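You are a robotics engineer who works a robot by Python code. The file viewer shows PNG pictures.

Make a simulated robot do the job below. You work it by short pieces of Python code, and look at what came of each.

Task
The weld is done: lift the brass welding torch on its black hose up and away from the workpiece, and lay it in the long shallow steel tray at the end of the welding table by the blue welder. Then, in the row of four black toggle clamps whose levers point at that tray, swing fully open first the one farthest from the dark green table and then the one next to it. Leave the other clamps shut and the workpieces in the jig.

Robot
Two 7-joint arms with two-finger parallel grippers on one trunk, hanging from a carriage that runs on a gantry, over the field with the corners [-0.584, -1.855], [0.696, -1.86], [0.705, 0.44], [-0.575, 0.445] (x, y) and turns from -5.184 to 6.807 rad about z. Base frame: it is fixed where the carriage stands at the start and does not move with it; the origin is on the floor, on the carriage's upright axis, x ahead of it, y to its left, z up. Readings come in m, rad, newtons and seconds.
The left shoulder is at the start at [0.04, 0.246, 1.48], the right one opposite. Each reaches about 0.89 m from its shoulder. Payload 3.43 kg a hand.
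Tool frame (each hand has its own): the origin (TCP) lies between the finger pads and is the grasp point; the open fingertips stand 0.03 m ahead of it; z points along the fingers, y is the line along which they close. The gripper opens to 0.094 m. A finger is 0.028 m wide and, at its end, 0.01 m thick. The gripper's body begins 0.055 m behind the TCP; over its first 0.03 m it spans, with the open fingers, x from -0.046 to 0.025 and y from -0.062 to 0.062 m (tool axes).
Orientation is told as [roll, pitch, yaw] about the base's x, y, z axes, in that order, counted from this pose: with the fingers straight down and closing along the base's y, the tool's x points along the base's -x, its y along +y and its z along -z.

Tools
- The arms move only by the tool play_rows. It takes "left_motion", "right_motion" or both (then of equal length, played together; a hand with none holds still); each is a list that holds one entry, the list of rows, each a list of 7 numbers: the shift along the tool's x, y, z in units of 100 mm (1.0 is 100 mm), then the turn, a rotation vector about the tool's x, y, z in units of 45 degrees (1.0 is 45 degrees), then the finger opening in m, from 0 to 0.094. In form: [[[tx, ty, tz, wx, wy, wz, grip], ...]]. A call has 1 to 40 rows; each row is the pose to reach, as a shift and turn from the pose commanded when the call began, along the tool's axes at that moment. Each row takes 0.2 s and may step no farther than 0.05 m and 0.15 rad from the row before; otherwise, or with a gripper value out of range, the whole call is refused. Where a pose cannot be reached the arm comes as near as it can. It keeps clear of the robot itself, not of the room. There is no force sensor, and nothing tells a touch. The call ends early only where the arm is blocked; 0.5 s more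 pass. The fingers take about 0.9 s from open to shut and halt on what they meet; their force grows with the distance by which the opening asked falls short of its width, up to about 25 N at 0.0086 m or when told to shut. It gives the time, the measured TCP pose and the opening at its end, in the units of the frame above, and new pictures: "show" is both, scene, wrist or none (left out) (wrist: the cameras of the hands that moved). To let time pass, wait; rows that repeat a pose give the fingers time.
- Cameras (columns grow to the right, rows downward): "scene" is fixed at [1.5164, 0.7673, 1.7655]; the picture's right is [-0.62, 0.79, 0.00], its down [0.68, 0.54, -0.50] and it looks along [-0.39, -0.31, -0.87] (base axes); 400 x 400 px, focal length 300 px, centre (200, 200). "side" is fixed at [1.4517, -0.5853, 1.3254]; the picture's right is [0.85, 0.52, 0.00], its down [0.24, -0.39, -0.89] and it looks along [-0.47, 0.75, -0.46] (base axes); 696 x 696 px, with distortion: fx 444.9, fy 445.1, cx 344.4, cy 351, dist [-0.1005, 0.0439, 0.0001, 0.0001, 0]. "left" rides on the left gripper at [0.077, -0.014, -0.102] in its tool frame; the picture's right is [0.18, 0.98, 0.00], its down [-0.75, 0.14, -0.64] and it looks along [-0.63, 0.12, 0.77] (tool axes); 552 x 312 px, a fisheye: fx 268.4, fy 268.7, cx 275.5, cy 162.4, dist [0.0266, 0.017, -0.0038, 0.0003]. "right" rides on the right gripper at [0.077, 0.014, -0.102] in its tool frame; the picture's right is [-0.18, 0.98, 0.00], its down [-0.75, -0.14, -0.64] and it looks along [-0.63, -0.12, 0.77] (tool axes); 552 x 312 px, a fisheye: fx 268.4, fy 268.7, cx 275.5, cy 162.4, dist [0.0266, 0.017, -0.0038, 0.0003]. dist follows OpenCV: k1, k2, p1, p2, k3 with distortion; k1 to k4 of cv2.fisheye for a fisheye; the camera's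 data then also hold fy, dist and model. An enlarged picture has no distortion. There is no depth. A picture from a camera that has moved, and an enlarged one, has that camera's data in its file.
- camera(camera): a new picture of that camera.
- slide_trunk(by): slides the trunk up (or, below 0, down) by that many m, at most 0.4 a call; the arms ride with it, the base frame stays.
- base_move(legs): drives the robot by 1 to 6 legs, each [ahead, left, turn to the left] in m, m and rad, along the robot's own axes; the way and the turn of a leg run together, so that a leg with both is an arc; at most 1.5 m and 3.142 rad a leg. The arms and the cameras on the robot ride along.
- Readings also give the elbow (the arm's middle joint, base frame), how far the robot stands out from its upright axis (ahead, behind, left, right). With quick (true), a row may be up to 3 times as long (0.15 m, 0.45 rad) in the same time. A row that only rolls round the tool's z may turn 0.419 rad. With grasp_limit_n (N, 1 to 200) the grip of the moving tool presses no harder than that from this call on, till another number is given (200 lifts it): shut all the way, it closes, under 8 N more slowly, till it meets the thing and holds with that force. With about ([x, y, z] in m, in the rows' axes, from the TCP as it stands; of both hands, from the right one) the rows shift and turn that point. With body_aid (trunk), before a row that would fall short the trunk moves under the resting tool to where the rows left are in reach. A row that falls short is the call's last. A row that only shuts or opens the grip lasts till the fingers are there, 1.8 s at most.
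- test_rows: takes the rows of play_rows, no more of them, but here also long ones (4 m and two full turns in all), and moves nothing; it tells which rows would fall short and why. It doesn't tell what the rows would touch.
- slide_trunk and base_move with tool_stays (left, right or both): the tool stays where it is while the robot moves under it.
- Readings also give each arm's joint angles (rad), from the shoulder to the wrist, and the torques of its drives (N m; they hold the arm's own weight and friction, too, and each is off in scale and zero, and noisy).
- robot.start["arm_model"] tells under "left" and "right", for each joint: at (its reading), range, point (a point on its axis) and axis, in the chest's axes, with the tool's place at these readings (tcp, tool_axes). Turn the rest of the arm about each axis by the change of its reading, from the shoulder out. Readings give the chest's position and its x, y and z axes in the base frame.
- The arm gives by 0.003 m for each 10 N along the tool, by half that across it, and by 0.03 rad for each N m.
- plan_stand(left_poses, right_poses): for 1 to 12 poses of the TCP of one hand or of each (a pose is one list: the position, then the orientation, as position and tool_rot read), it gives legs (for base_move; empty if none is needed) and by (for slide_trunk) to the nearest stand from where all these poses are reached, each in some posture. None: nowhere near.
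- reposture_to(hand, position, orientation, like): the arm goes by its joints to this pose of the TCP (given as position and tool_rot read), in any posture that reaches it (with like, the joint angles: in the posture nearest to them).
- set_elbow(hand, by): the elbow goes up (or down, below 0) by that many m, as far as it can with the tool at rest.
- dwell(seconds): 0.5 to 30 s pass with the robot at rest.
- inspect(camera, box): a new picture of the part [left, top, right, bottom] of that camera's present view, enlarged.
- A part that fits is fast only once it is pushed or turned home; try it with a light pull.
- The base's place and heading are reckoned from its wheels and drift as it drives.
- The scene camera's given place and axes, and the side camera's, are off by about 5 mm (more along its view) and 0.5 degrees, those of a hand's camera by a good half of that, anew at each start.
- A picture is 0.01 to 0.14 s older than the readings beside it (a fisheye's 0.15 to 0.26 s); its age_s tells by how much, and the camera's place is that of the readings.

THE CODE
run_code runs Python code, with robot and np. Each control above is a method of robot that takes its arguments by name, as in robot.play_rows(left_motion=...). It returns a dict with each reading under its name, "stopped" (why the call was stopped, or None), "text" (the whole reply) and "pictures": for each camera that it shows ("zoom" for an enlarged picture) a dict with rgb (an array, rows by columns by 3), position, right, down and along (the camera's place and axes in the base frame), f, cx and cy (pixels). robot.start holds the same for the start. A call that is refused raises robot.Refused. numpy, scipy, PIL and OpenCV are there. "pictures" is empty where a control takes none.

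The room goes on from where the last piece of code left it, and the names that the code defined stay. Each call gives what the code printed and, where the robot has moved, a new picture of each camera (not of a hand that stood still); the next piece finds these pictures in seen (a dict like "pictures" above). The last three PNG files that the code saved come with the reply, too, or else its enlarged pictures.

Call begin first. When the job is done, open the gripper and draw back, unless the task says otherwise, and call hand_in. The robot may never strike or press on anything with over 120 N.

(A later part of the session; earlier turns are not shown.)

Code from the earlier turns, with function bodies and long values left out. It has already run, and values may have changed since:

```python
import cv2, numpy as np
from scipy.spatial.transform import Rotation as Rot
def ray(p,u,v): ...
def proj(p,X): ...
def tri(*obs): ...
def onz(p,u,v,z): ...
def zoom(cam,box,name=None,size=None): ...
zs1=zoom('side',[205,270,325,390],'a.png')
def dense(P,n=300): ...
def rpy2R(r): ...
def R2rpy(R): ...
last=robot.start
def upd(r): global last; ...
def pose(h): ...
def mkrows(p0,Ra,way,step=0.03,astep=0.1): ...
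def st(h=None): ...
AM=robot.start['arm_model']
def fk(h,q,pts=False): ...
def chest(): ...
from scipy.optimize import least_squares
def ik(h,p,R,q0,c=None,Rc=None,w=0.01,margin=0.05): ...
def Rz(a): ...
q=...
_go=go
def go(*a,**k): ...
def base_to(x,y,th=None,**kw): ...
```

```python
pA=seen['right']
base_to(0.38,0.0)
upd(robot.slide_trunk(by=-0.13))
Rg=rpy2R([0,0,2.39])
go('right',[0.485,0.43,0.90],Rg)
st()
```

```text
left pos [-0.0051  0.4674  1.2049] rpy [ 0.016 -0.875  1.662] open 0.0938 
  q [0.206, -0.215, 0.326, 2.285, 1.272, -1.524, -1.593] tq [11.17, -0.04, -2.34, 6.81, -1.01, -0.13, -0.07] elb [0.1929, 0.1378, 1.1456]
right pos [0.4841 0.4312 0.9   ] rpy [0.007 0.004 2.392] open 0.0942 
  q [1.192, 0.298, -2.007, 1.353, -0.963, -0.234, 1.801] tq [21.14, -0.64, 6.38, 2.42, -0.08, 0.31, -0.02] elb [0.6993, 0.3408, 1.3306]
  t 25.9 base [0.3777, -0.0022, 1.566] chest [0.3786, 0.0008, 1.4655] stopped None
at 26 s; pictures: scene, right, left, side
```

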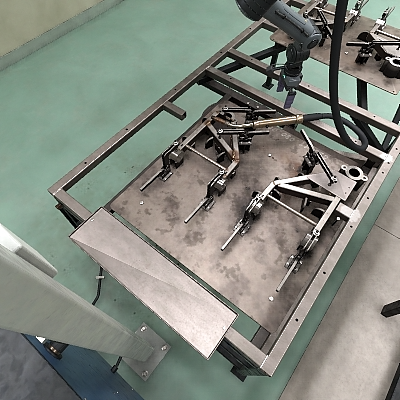

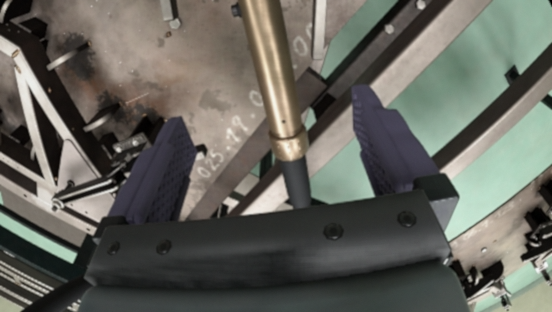

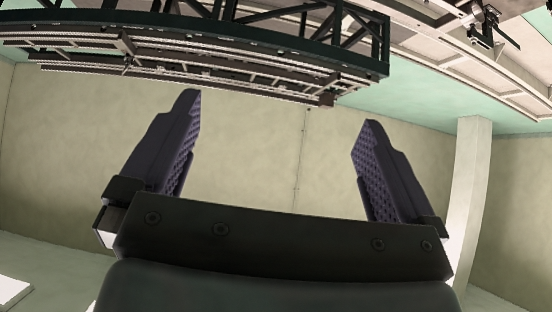

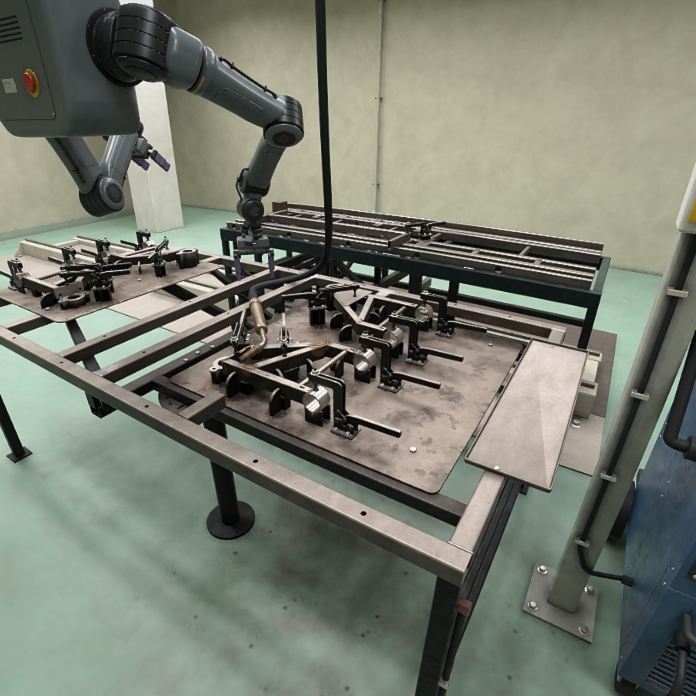

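```python
zr1=zoom('right',[170,0,390,220],'a.png',1.5)
r=upd(robot.slide_trunk(by=-0.04));print(r['text'])
go('right',[0.56,0.35,0.90],Rg)
zr2=zoom('right',[170,0,390,220],'b.png',1.5)
st()
```

```text
t: 27.0
left_position: [-0.004, 0.4657, 1.1659]
left_tool_rot: [0.016, -0.875, 1.66]
left_opening: 0.0938
left_joint angles: [0.204, -0.211, 0.323, 2.286, 1.272, -1.525, -1.588]
left_joint torques: [11.03, 0.1, -2.58, 6.47, -0.99, 0.07, -0.08]
left_elbow: [0.1921, 0.1391, 1.107]
right_position: [0.4848, 0.4316, 0.8602]
right_tool_rot: [0.007, 0.002, 2.392]
right_opening: 0.0942
right_joint angles: [1.19, 0.302, -2.002, 1.356, -0.965, -0.239, 1.801]
right_joint torques: [20.16, -0.99, 6.25, 1.82, 0.05, 0.34, -0.03]
right_elbow: [0.7011, 0.341, 1.2901]
trunk travel left (down, up): [-0.579, 0.202]
robot x, y, heading: [0.3777, -0.0022, 1.566]
stands out: [0.511, 0.094, 0.449, 0.401]
chest position: [0.3777, 0.0009, 1.4256]
chest axes: [[0.0094, 1.0, 0.0001], [-1.0, 0.0094, 0.0], [0.0, -0.0001, 1.0]]
left pos [-0.0043  0.4657  1.1658] rpy [ 0.016 -0.875  1.66 ] open 0.0938 
  q [0.201, -0.204, 0.318, 2.288, 1.272, -1.529, -1.58] tq [10.98, 0.12, -2.73, 6.73, -1.0, 0.07, 0.03] elb [0.1923, 0.1375, 1.106]
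right pos [0.5594 0.3501 0.8992] rpy [-0.008 -0.007  2.391] open 0.0942 
  q [1.248, 0.62, -2.046, 1.831, -0.972, -0.424, 1.888] tq [16.95, 0.33, 6.26, 3.59, -0.08, 0.35, 0.01] elb [0.8, 0.3078, 1.3196]
  t 28.3 base [0.3777, -0.0022, 1.566] chest [0.3774, 0.0001, 1.4235] stopped None
at 28 s; pictures: scene, right, left, side, a.png, b.png
```

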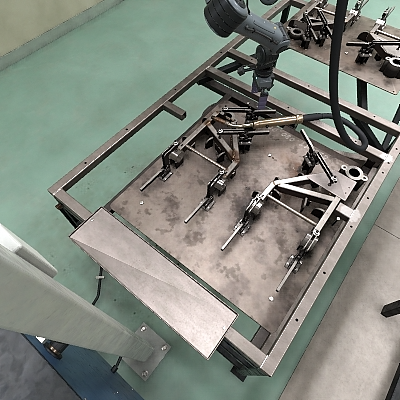

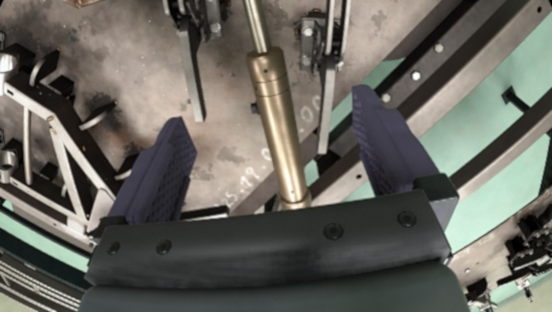

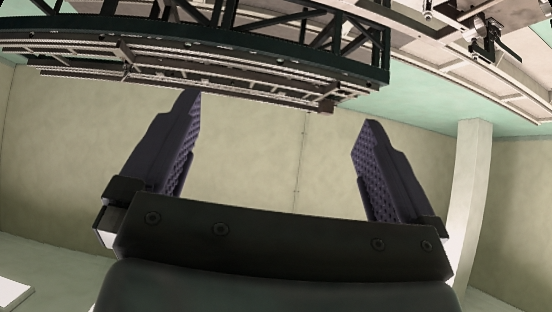

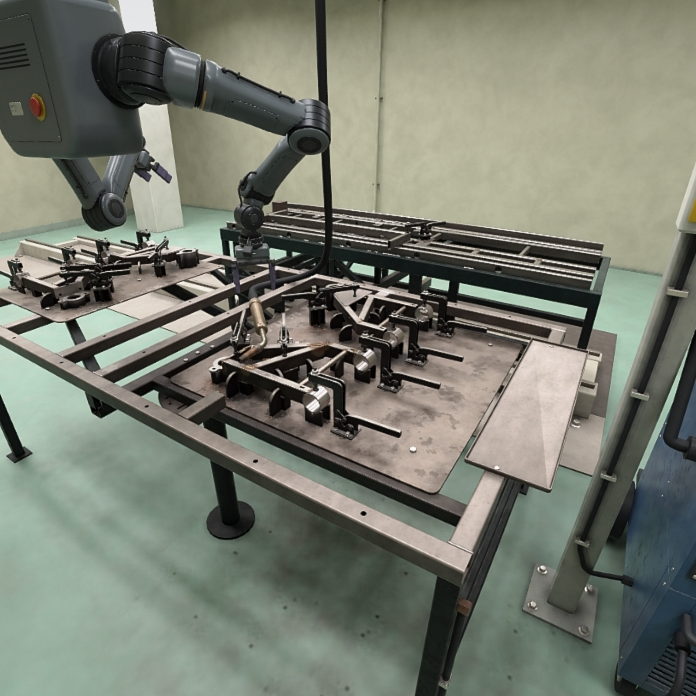

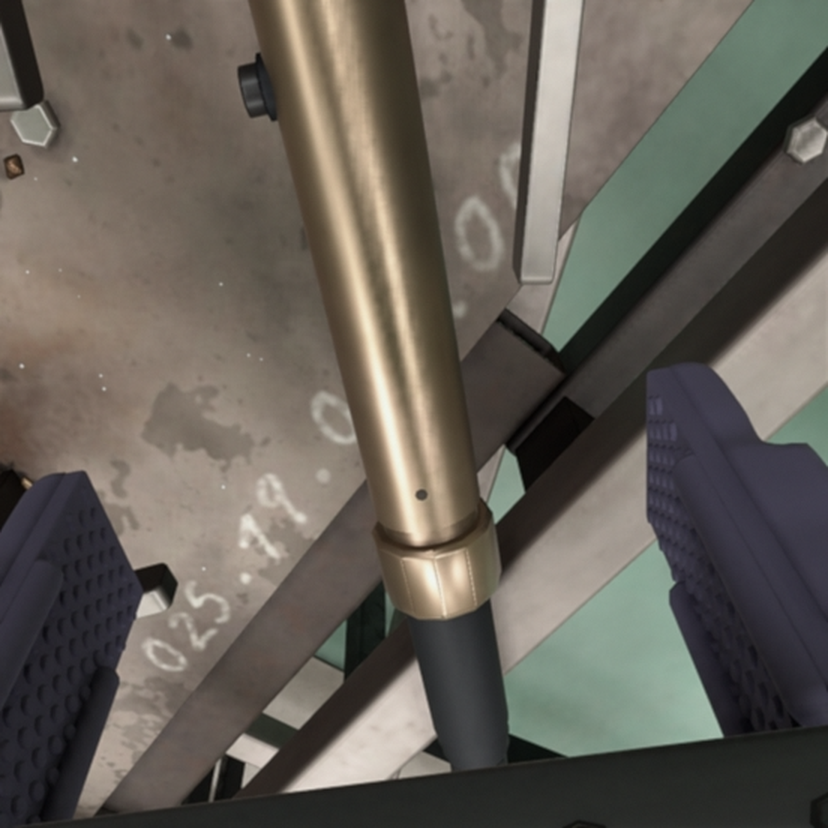

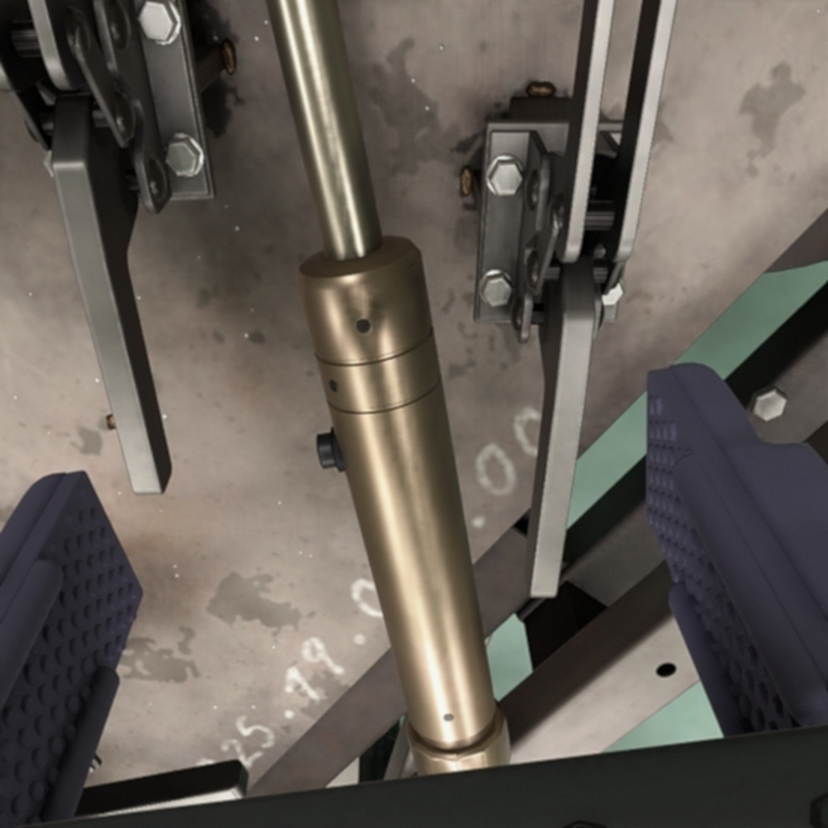

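```python
def T2(a,b,s=1.5,pa=None,pb=None): return tri((pa or zr1,a[0]/s,a[1]/s),(pb or zr2,b[0]/s,b[1]/s))
hr=T2((421,494),(448,717));print('hole rear',hr)
print('button',T2((245,92),(321,451)))
print('leverA tip',T2((538,281),(544,596)))
print('leverB tip',T2((22,108),(162,491)))
print('bolt',T2((806,141),(769,403)))
zt=hr[0][2]
for zz in (zt-0.018,):
    for nm,p,pts in [('v1',zr1,[(248,0),(405,0),(372,510),(479,490)]),('v2',zr2,[(303,290),(424,272),(346,472),(452,450),(409,720),(496,705)])]:
        P=[onz(p,u/1.5,v/1.5,zz) for u,v in pts]
        for i in range(0,len(P),2): print(nm,(P[i]+P[i+1])/2,np.linalg.norm(P[i]-P[i+1]))
print('front hole',onz(zr2,363/1.5,325/1.5,zt-0.004), tri((zr2,363/1.5,325/1.5),(zs1,328,311)))
print('rear hole w side',tri((zr2,448/1.5,717/1.5),(zs1,298,199)))
```

```text
hole rear (array([0.4353, 0.4794, 0.7578]), [0.0003, 0.0003])
button (array([0.5401, 0.4188, 0.7347]), [0.0006, 0.0006])
leverA tip (array([0.4533, 0.4038, 0.7665]), [0.0007, 0.0007])
leverB tip (array([0.5808, 0.4482, 0.7625]), [0.0008, 0.0008])
bolt (array([0.363 , 0.3248, 0.6351]), [0.0009, 0.0009])
v1 [0.5339 0.3892 0.7398] 0.039075850102552656
v1 [0.4258 0.489  0.7398] 0.03902879154636426
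v2 [0.5621 0.3601 0.7398] 0.03699073313352318
v2 [0.5171 0.403  0.7398] 0.037913330662699224
v2 [0.4228 0.4904 0.7398] 0.03950990564239395
front hole [0.5571 0.3664 0.7538] (array([0.5572, 0.3653, 0.7559]), [0.0005, 0.0005])
rear hole w side (array([0.4354, 0.4779, 0.7588]), [0.0006, 0.0006])
at 28 s; pictures: none, as the robot has not moved
```

```python
u=np.array([np.cos(2.396),np.sin(2.396),0]);A0=np.array([0.5339,0.3892,0.739])
G=A0+0.090*u
Rg=rpy2R([0,0,2.396])
go('right',G+[0,0,0.12],Rg,g=0.064)
go('right',G+[0,0,0.07],Rg,step=0.015)
st('right')
zr3=zoom('right',[150,20,410,240],'a.png',1.5)
zs=zoom('side',[205,250,325,370],'b.png')
```

```text
right pos [0.4676 0.4502 0.8091] rpy [-0.003  0.007  2.399] open 0.0643 
  q [1.096, 0.157, -2.035, 1.063, -0.892, -0.175, 1.693] tq [21.56, -1.22, 5.64, 1.57, 0.05, 0.13, 0.03] elb [0.6522, 0.3329, 1.2609]
  t 31.1 base [0.3777, -0.0022, 1.566] chest [0.3773, 0.0002, 1.4264] stopped None
at 31 s; pictures: scene, right, side, a.png, b.png
```

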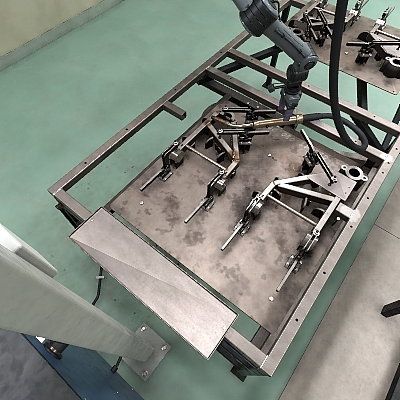

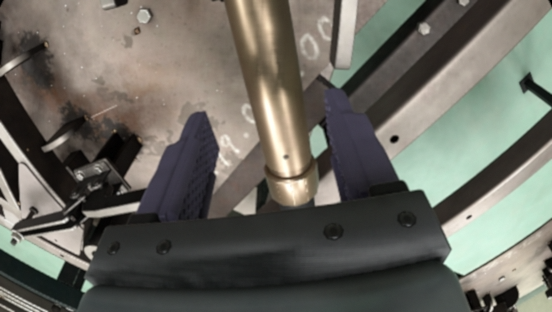

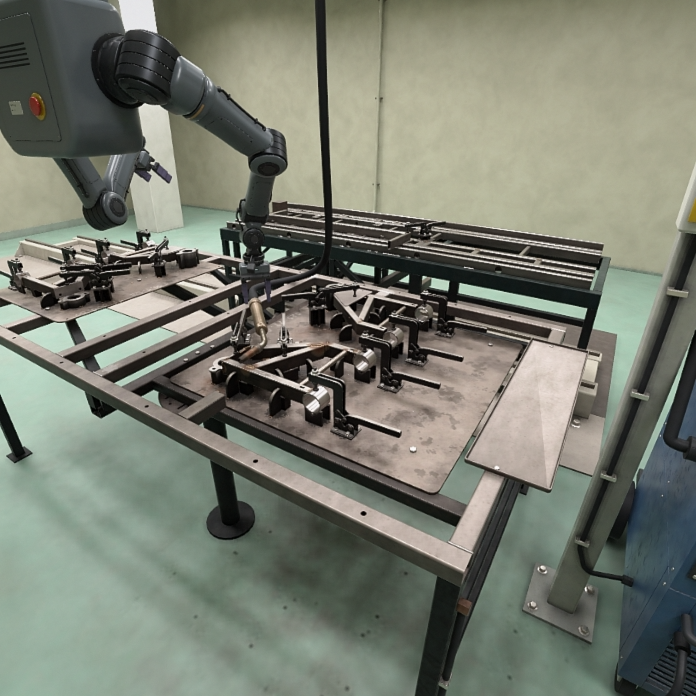

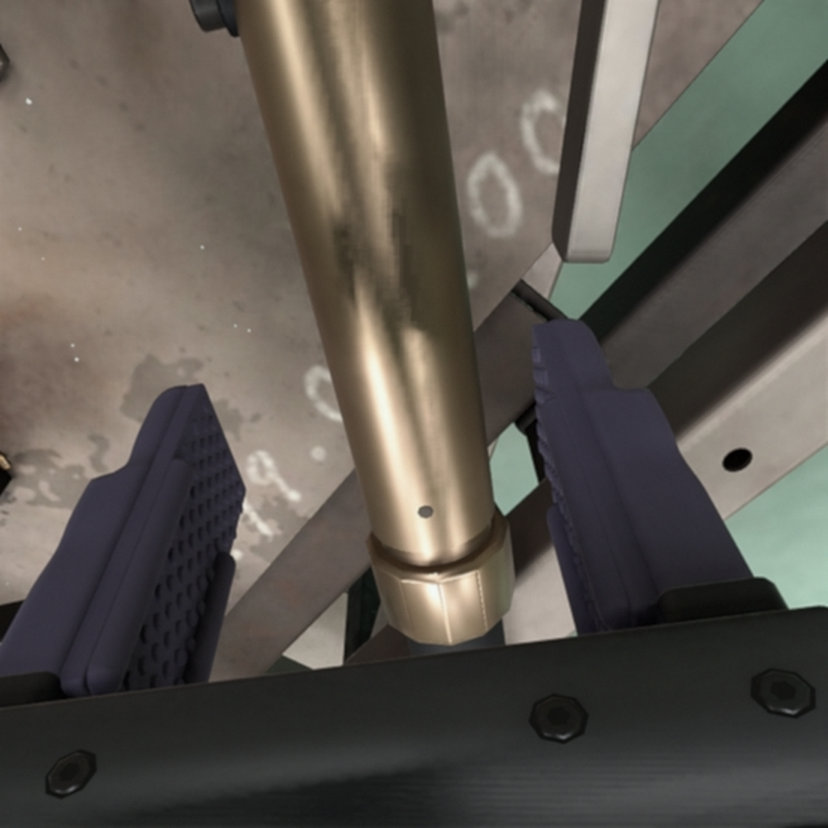

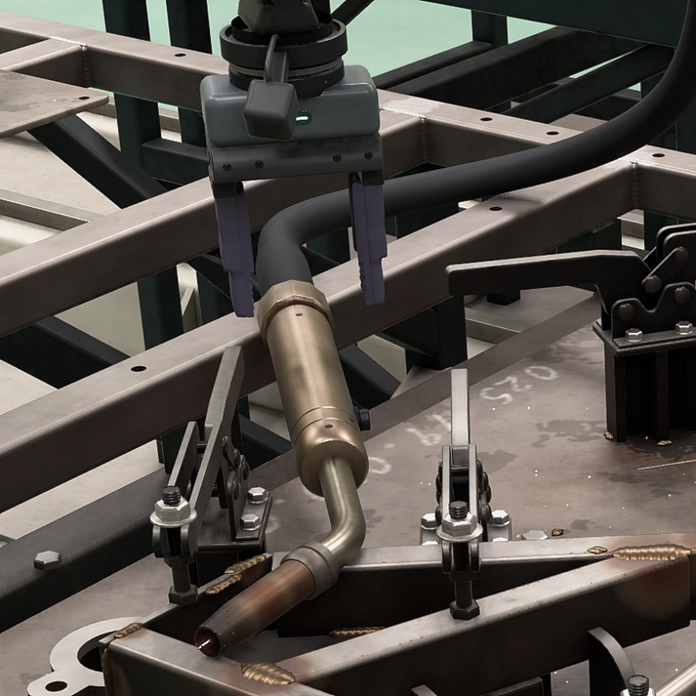

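```python
n=np.array([-u[1],u[0],0])
X=tri((zr3,585/1.5,261/1.5),(zr2,544/1.5,596/1.5),(zr1,538/1.5,281/1.5));print(X,(X[0]-A0)@u,(X[0]-A0)@n)
X=tri((zr3,425/1.5,512/1.5),(zr2,448/1.5,717/1.5),(zr1,421/1.5,494/1.5));print(X)
P=[onz(zr3,a/1.5,b/1.5,0.739) for a,b in [(305,260),(466,250)]];print([(p-A0)@n for p in P])
G=A0+0.091*u
go('right',G+[0,0,0.014],Rg,g=0.058,step=0.012)
st('right')
go('right',g=0.0)
upd(robot.dwell(seconds=0.5))
st('right')
zs=zoom('side',[205,250,325,370],'b.png')
```

```text
(array([0.453 , 0.404 , 0.7662]), [0.0002, 0.0006, 0.0007]) 0.06948554635896807 0.04396476674546644
(array([0.4349, 0.4793, 0.7577]), [0.0008, 0.0002, 0.0007])
[np.float64(-0.016357842128510654), np.float64(0.021592561906918255)]
right pos [0.4663 0.451  0.755 ] rpy [-0.005 -0.004  2.4  ] open 0.0581 
  q [0.97, 0.045, -2.066, 0.775, -0.796, -0.103, 1.58] tq [20.81, -1.8, 4.08, 0.84, 0.05, 0.11, 0.03] elb [0.6165, 0.3099, 1.222]
  t 32.5 base [0.3777, -0.0022, 1.566] chest [0.3775, 0.0002, 1.4264] stopped None
right pos [0.466  0.449  0.7537] rpy [ 0.002 -0.005  2.399] open 0.038 
  q [0.969, 0.044, -2.066, 0.77, -0.796, -0.096, 1.574] tq [21.23, -0.89, 3.46, -1.15, -0.03, -0.53, -0.02] elb [0.6134, 0.3102, 1.2222]
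  t 34.3 base [0.3777, -0.0022, 1.566] chest [0.3772, -0.0001, 1.4264] stopped None
at 34 s; pictures: scene, right, side, b.png
```

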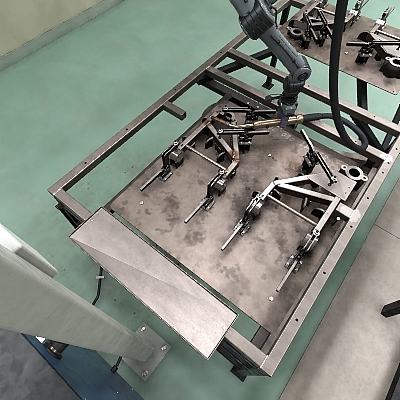

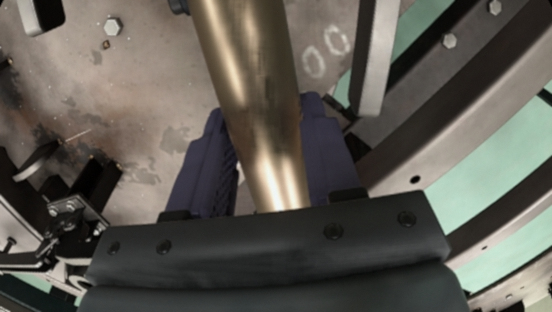

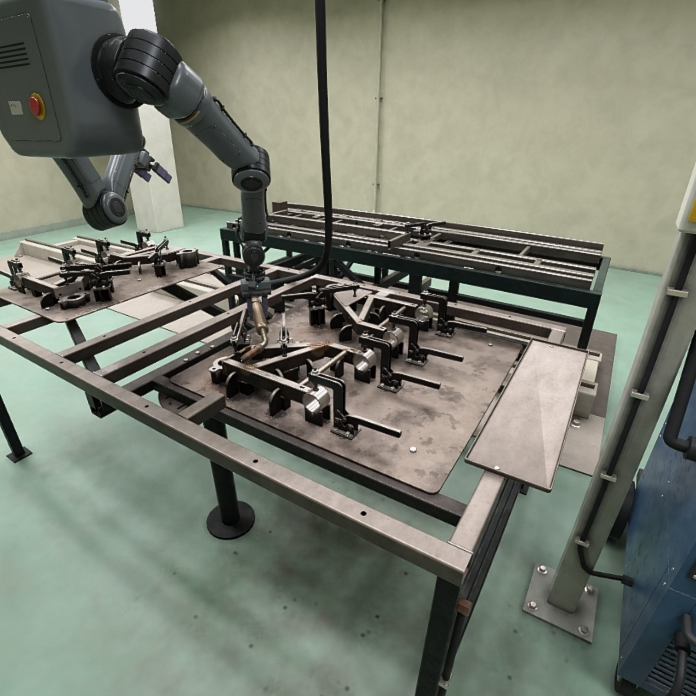

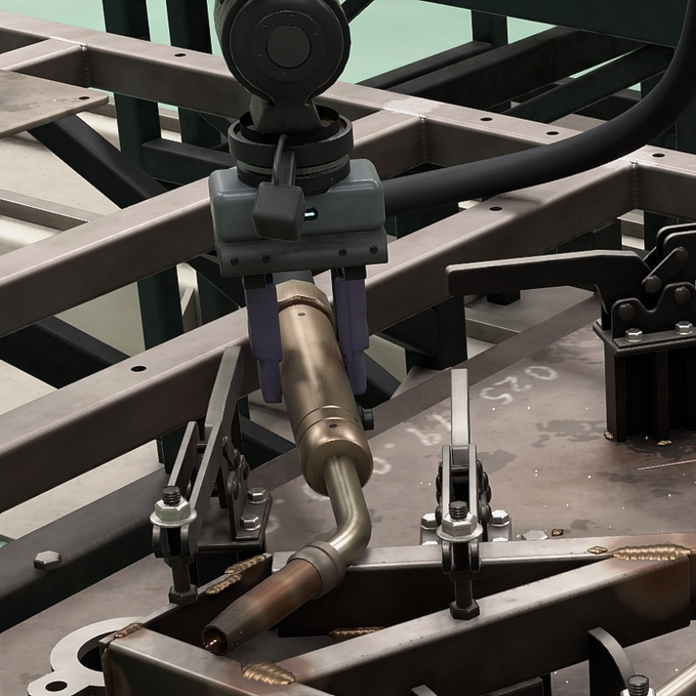

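```python
p,_=pose('right')
go('right',p+[0,0,0.04],Rg,step=0.006)
st('right')
zs=zoom('side',[205,250,325,370],'b.png')
zc=zoom('scene',[195,60,345,165],'c.png',2)
```

```text
STOPPED t: 35.5
left_position: [-0.0052, 0.4652, 1.165]
left_tool_rot: [0.013, -0.874, 1.661]
left_opening: 0.0938
left_joint angles: [0.206, -0.216, 0.328, 2.285, 1.272, -1.524, -1.595]
left_joint torques: [11.01, -0.28, -2.02, 6.37, -1.1, 0.03, -0.11]
left_elbow: [0.1914, 0.1398, 1.1066]
right_position: [0.4678, 0.4467, 0.7643]
right_tool_rot: [0.001, -0.003, 2.397]
right_opening: 0.038
right_joint angles: [0.99, 0.08, -2.044, 0.845, -0.817, -0.131, 1.592]
right_joint torques: [27.08, -2.66, 6.39, 0.65, 0.08, 0.19, -0.03]
right_elbow: [0.6262, 0.3144, 1.2262]
right joints allow a turn about the tool's z of: [3.665, -4.887]
trunk travel left (down, up): [-0.579, 0.202]
robot x, y, heading: [0.3777, -0.0023, 1.566]
stands out: [0.515, 0.094, 0.45, 0.33]
chest position: [0.3775, -0.0006, 1.4258]
chest axes: [[0.0094, 1.0, -0.0008], [-1.0, 0.0094, 0.0002], [0.0002, 0.0008, 1.0]]
stopped in row 4 (left hand): the arm was blocked (arm near the robot's body); the commanded pose is now the measured one
!! stopped in row 4 (left hand): the arm was blocked (arm near the robot's body); the commanded pose is now the measured one
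right pos [0.4678 0.4467 0.7643] rpy [ 0.001 -0.003  2.397] open 0.038 
  q [0.99, 0.08, -2.044, 0.845, -0.817, -0.131, 1.592] tq [27.08, -2.66, 6.39, 0.65, 0.08, 0.19, -0.03] elb [0.6262, 0.3144, 1.2262]
  t 35.5 base [0.3777, -0.0023, 1.566] chest [0.3775, -0.0006, 1.4258] stopped stopped in row 4 (left hand): the arm was blocked (arm near the robot's body); the commanded pose is now the measured one
at 36 s; pictures: scene, right, side, b.png, c.png
```

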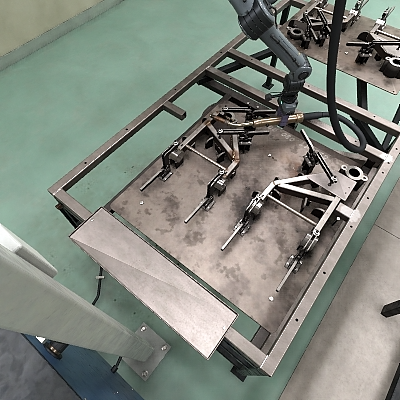

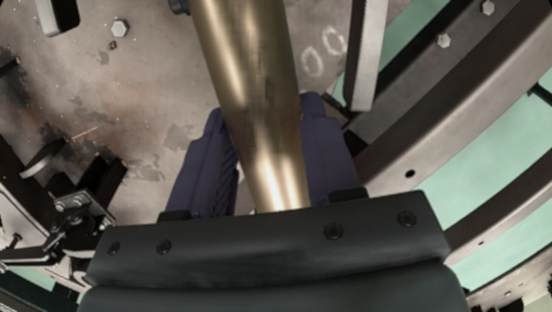

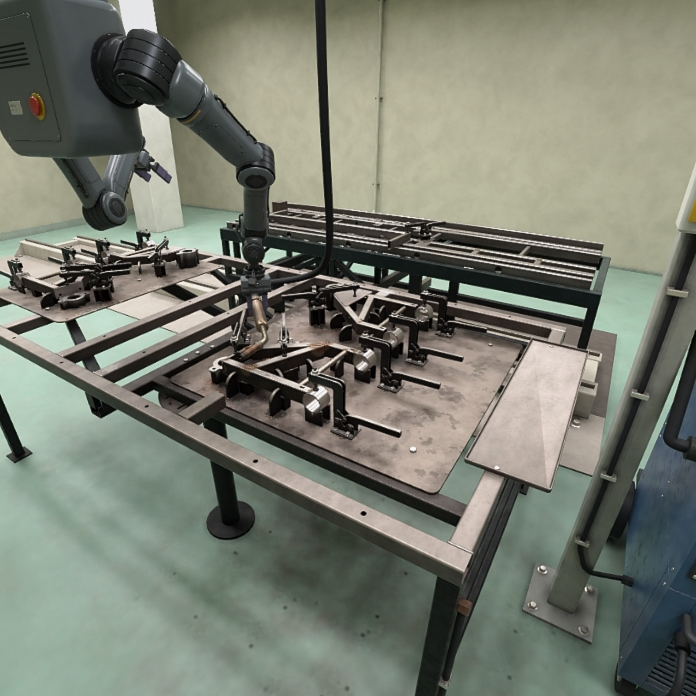

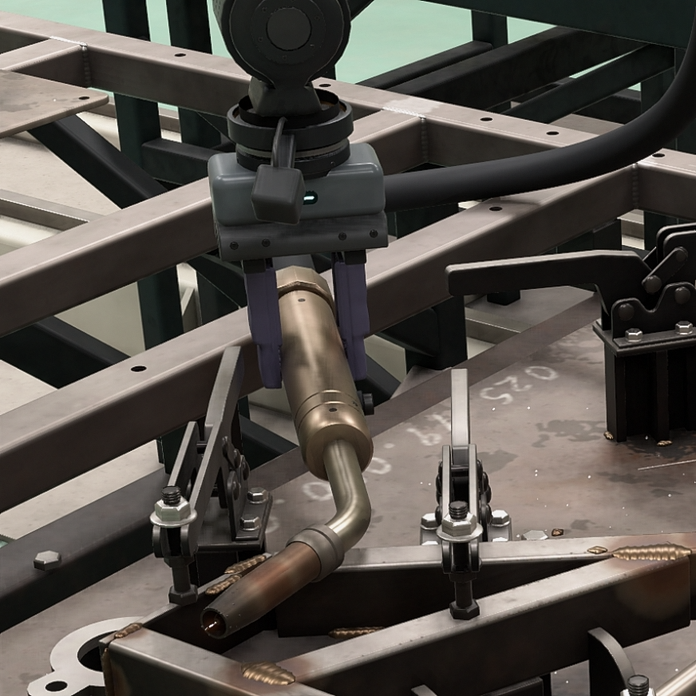

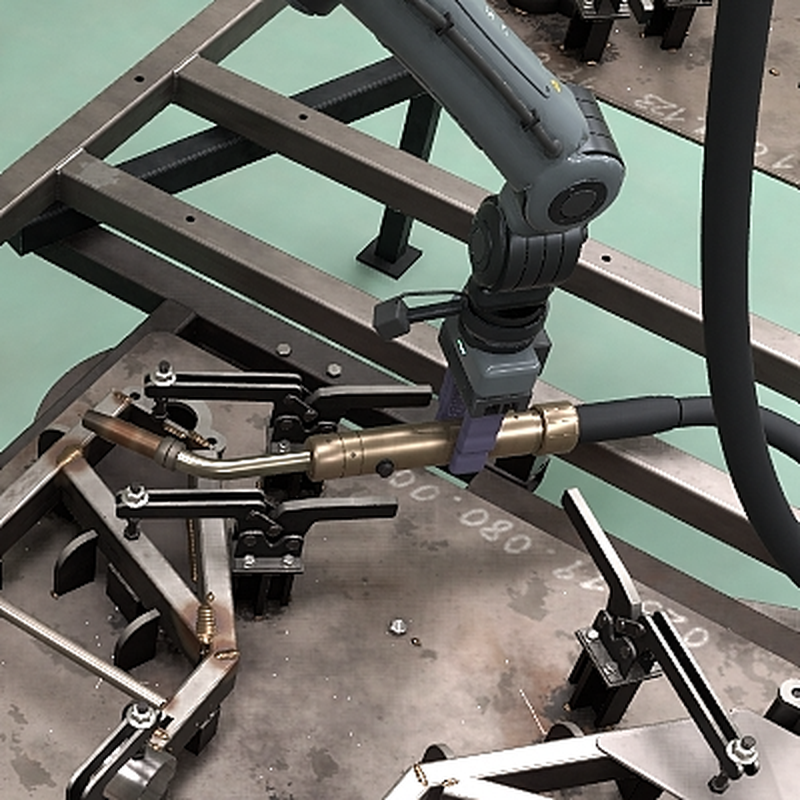

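```python
p,R=pose('left')
go('left',p+[-0.07,0.10,0.0],rpy2R([0,-1.0,1.7]),step=0.02)
st('left')
r=upd(robot.set_elbow(hand='left',by=0.05));print(r['text'])
```

```text
!! left hand out of reach, approached as far as the arm can: row 1 (row 1: the arm would meet the robot's body; short by 0.017 m and 0.017 rad)
left pos [-0.0042  0.4669  1.1656] rpy [ 0.013 -0.874  1.661] open 0.0938 
  q [0.208, -0.216, 0.326, 2.283, 1.271, -1.522, -1.593] tq [10.86, 0.02, -2.7, 6.44, -0.92, -0.02, -0.03] elb [0.1954, 0.1407, 1.1071]
  t 36.8 base [0.3777, -0.0022, 1.566] chest [0.3776, -0.0005, 1.4258] stopped None
t: 37.2
left_position: [-0.0042, 0.4669, 1.1656]
left_tool_rot: [0.013, -0.874, 1.663]
left_opening: 0.0938
left_joint angles: [0.208, -0.216, 0.326, 2.283, 1.271, -1.522, -1.593]
left_joint torques: [10.65, 0.52, -2.6, 6.76, -1.01, -0.01, -0.05]
left_elbow: [0.1954, 0.1407, 1.1071]
left hand out of reach, approached as far as the arm can: row 1
right_position: [0.4682, 0.4477, 0.7644]
right_tool_rot: [-0.001, -0.002, 2.399]
right_opening: 0.038
right_joint angles: [0.991, 0.079, -2.046, 0.843, -0.817, -0.129, 1.59]
right_joint torques: [26.64, -2.61, 6.74, 0.91, 0.13, 0.09, -0.02]
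right_elbow: [0.6262, 0.3144, 1.2262]
trunk travel left (down, up): [-0.579, 0.202]
robot x, y, heading: [0.3777, -0.0022, 1.566]
stands out: [0.515, 0.094, 0.449, 0.329]
chest position: [0.3776, -0.0004, 1.4258]
chest axes: [[0.0094, 1.0, -0.0008], [-1.0, 0.0094, 0.0001], [0.0001, 0.0008, 1.0]]
at 37 s; pictures: scene, side
```

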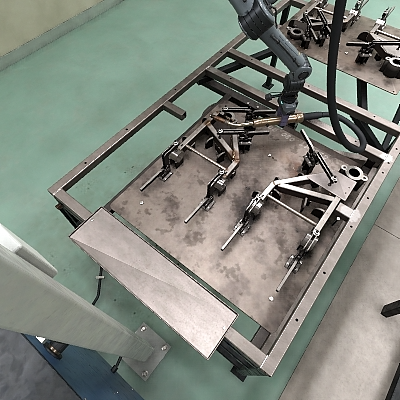

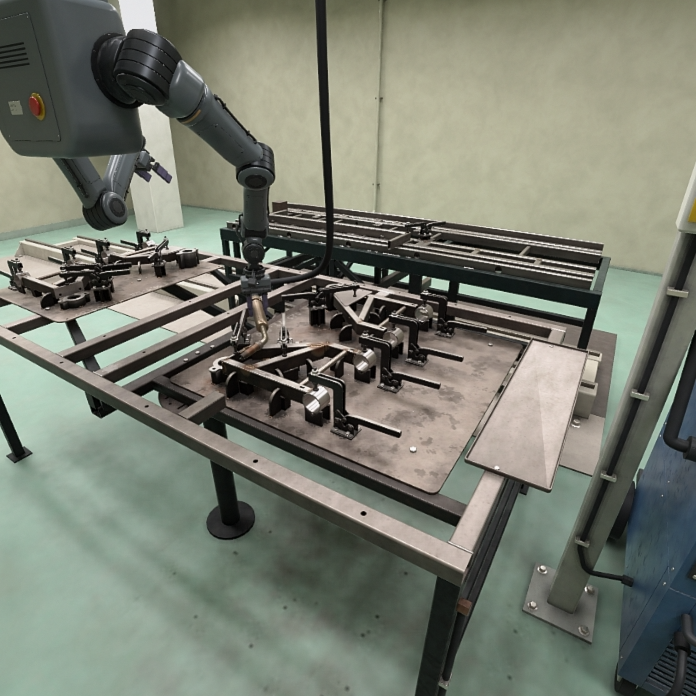

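```python
def world(h,q):
    c,Rc=chest();T,Rt,P=fk(h,q,True);return c+Rc@T,Rc@Rt,c+P@Rc.T
qL=[0.55,0.30,0.0,1.65,0.0,-0.8,0.0]
T,Rt,P=world('left',qL);print(T,R2rpy(Rt));print(P)
try:
    r=upd(robot.reposture_to(hand='left',position=T.tolist(),orientation=R2rpy(Rt).tolist(),like=qL));print(r['text'])
except robot.Refused as e: print('refused',e)
```

```text
[0.0003 0.7336 1.3255] [ 1.0472 -1.2753  0.6938]
[[0.2048 0.0412 1.4258]
 [0.1318 0.0419 1.4258]
 [0.1022 0.0929 1.343 ]
 [0.0335 0.2385 1.1661]
 [0.0332 0.4856 1.3074]
 [0.0356 0.549  1.3532]
 [0.0254 0.6025 1.3452]]
t: 41.1
left_position: [-0.0003, 0.7346, 1.325]
left_tool_rot: [1.045, -1.276, 0.7]
left_opening: 0.0938
left_joint angles: [1.19, 1.033, -1.26, 1.648, -0.007, -0.796, 1.187]
left_joint torques: [18.97, 3.69, 10.54, 2.02, 1.76, 0.05, -0.1]
left_elbow: [-0.1398, 0.2338, 1.3606]
right_position: [0.4683, 0.4476, 0.7643]
right_tool_rot: [-0.001, -0.002, 2.398]
right_opening: 0.038
right_joint angles: [0.988, 0.077, -2.046, 0.838, -0.817, -0.127, 1.588]
right_joint torques: [27.11, -2.53, 6.56, 1.4, 0.09, 0.21, -0.07]
right_elbow: [0.6251, 0.3136, 1.2274]
trunk travel left (down, up): [-0.579, 0.202]
robot x, y, heading: [0.3777, -0.0022, 1.566]
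stands out: [0.77, 0.094, 0.598, 0.329]
chest position: [0.3779, -0.0002, 1.4261]
chest axes: [[0.0094, 1.0, -0.0008], [-1.0, 0.0094, 0.0], [0.0, 0.0008, 1.0]]
at 41 s; pictures: scene, left, side
```

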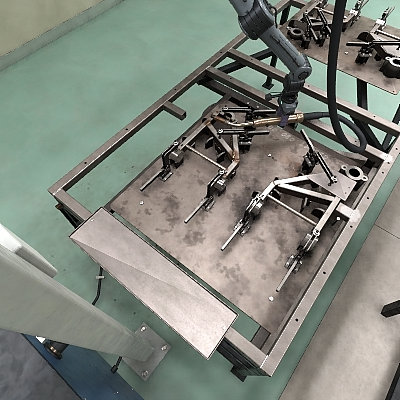

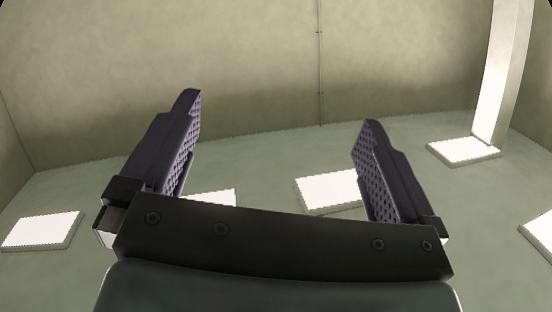

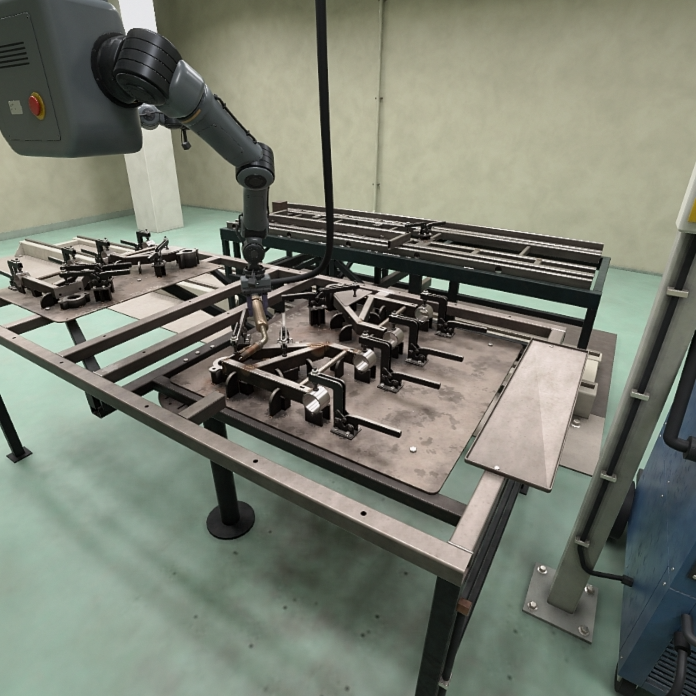

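```python
p,_=pose('right')
go('right',[p[0],p[1],0.82],Rg,step=0.008)
go('right',[p[0],p[1],0.90],Rg,step=0.015)
st('right')
zs=zoom('side',[180,200,380,400],'b.png')
zc=zoom('scene',[190,0,400,200],'c.png',2)
```

```text
right pos [0.47   0.449  0.8986] rpy [ 0.    -0.005  2.398] open 0.0382 
  q [1.222, 0.295, -1.915, 1.372, -1.065, -0.246, 1.805] tq [27.92, -1.77, 11.26, 2.92, 0.34, -0.19, -0.06] elb [0.6999, 0.348, 1.3053]
  t 45.4 base [0.3777, -0.0022, 1.566] chest [0.3777, -0.0001, 1.4284] stopped None
at 45 s; pictures: scene, right, side, b.png, c.png
```

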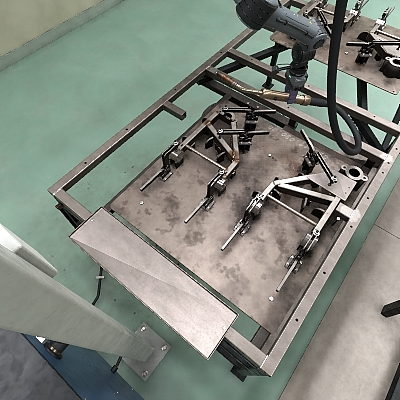

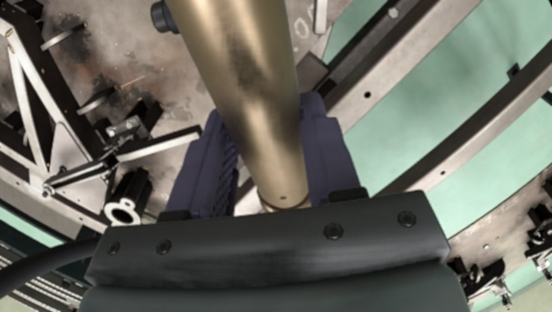

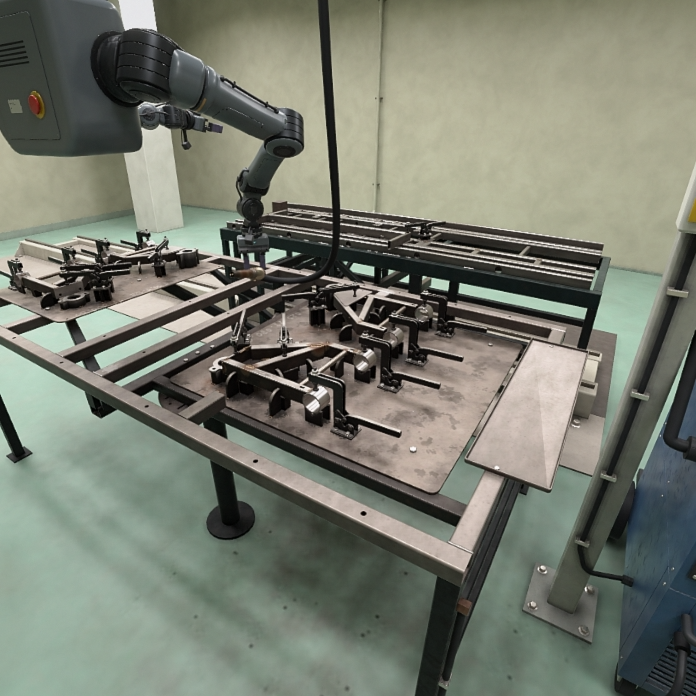

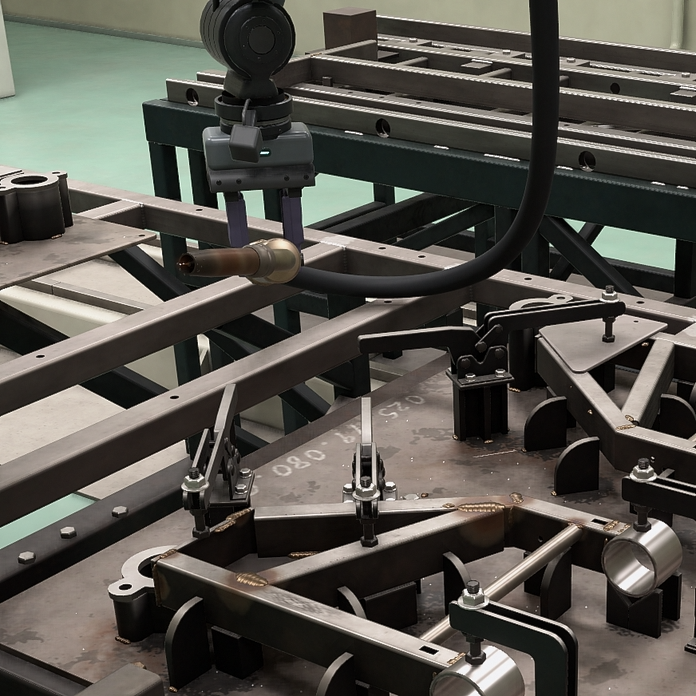

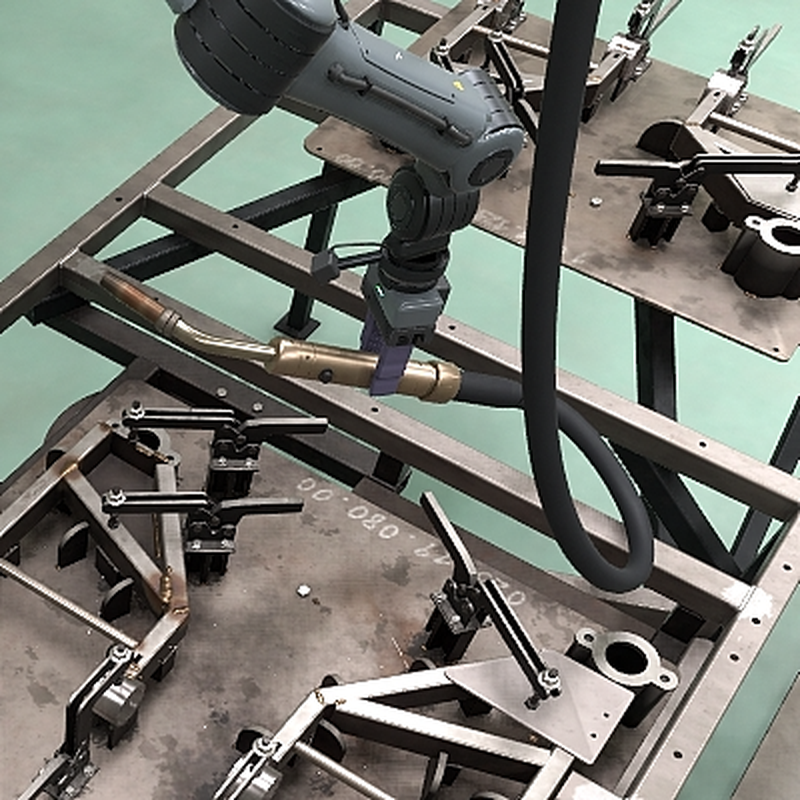

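```python
tip=tri((zs,186,262),(zc,103/2,280/2));print(tip)
p,_=pose('right');d=tip[0]-(p-[0,0,0.014]);print('tilt',np.degrees(np.arctan2(d[2],-d@u)),d@u,d@n)
def hose(zs,hs,zc,cs,sc=2):
    hs=dense(hs)
    for c in cs:
        res=[tri((zs,*h),(zc,c[0]/sc,c[1]/sc)) for h in hs]
        e=np.array([r[1][0] for r in res])
        idx=[i for i in range(len(e)) if (i==0 or e[i]<e[i-1]) and (i==len(e)-1 or e[i]<=e[i+1]) and e[i]<0.012]
        print(c,[(hs[i].round(),res[i][0].round(3)) for i in idx])
hose(zs,[(543,0),(545,100),(537,190),(505,250),(450,279),(390,288),(330,284),(295,276)],zc,[(575,0),(550,170),(540,350),(550,480),(585,560),(620,580),(640,545),(615,480),(565,415),(520,395)])
```

```text
(array([0.6536, 0.176 , 0.9822]), [0.0039, 0.0039])
tilt 16.95084366998532 -0.32010528495072593 0.07595408941698978
(575, 0) []
(550, 170) []
(540, 350) [(array([543.,   0.]), array([0.67 , 0.622, 1.119]))]
(550, 480) [(array([545., 120.]), array([0.642, 0.674, 0.992])), (array([356., 287.]), array([0.41 , 0.649, 0.788]))]
(585, 560) [(array([524., 223.]), array([0.576, 0.735, 0.864])), (array([501., 253.]), array([0.543, 0.734, 0.828])), (array([476., 269.]), array([0.512, 0.733, 0.802]))]
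(620, 580) [(array([510., 244.]), array([0.533, 0.774, 0.822])), (array([508., 247.]), array([0.53 , 0.774, 0.819])), (array([505., 250.]), array([0.525, 0.774, 0.814]))]
(640, 545) [(array([541., 171.]), array([0.576, 0.771, 0.912])), (array([417., 286.]), array([0.4  , 0.771, 0.752]))]
(615, 480) [(array([545., 101.]), array([0.613, 0.721, 0.999])), (array([336., 285.]), array([0.331, 0.707, 0.76 ]))]
(565, 415) [(array([545.,  41.]), array([0.652, 0.66 , 1.069])), (array([295., 276.]), array([0.338, 0.623, 0.804]))]
(520, 395) [(array([544.,  30.]), array([0.675, 0.623, 1.087]))]
at 45 s; pictures: none, as the robot has not moved
```

```python
r=upd(robot.slide_trunk(by=0.06));print(r['stopped'])
r=upd(robot.slide_trunk(by=0.07));print(r['stopped'])
st('right')
zs=zoom('side',[180,160,380,360],'b.png')
zc=zoom('scene',[190,0,400,200],'c.png',2)
```

```text
None
None
right pos [0.4692 0.4486 1.0269] rpy [ 0.    -0.005  2.39 ] open 0.0387 
  q [1.236, 0.293, -1.929, 1.377, -1.058, -0.232, 1.824] tq [27.03, -1.23, 10.38, 2.09, 0.24, -0.24, -0.15] elb [0.6976, 0.3487, 1.4378]
  t 48.2 base [0.3777, -0.0023, 1.566] chest [0.3776, -0.0002, 1.5567] stopped None
at 49 s; pictures: scene, right, left, side, b.png, c.png
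```

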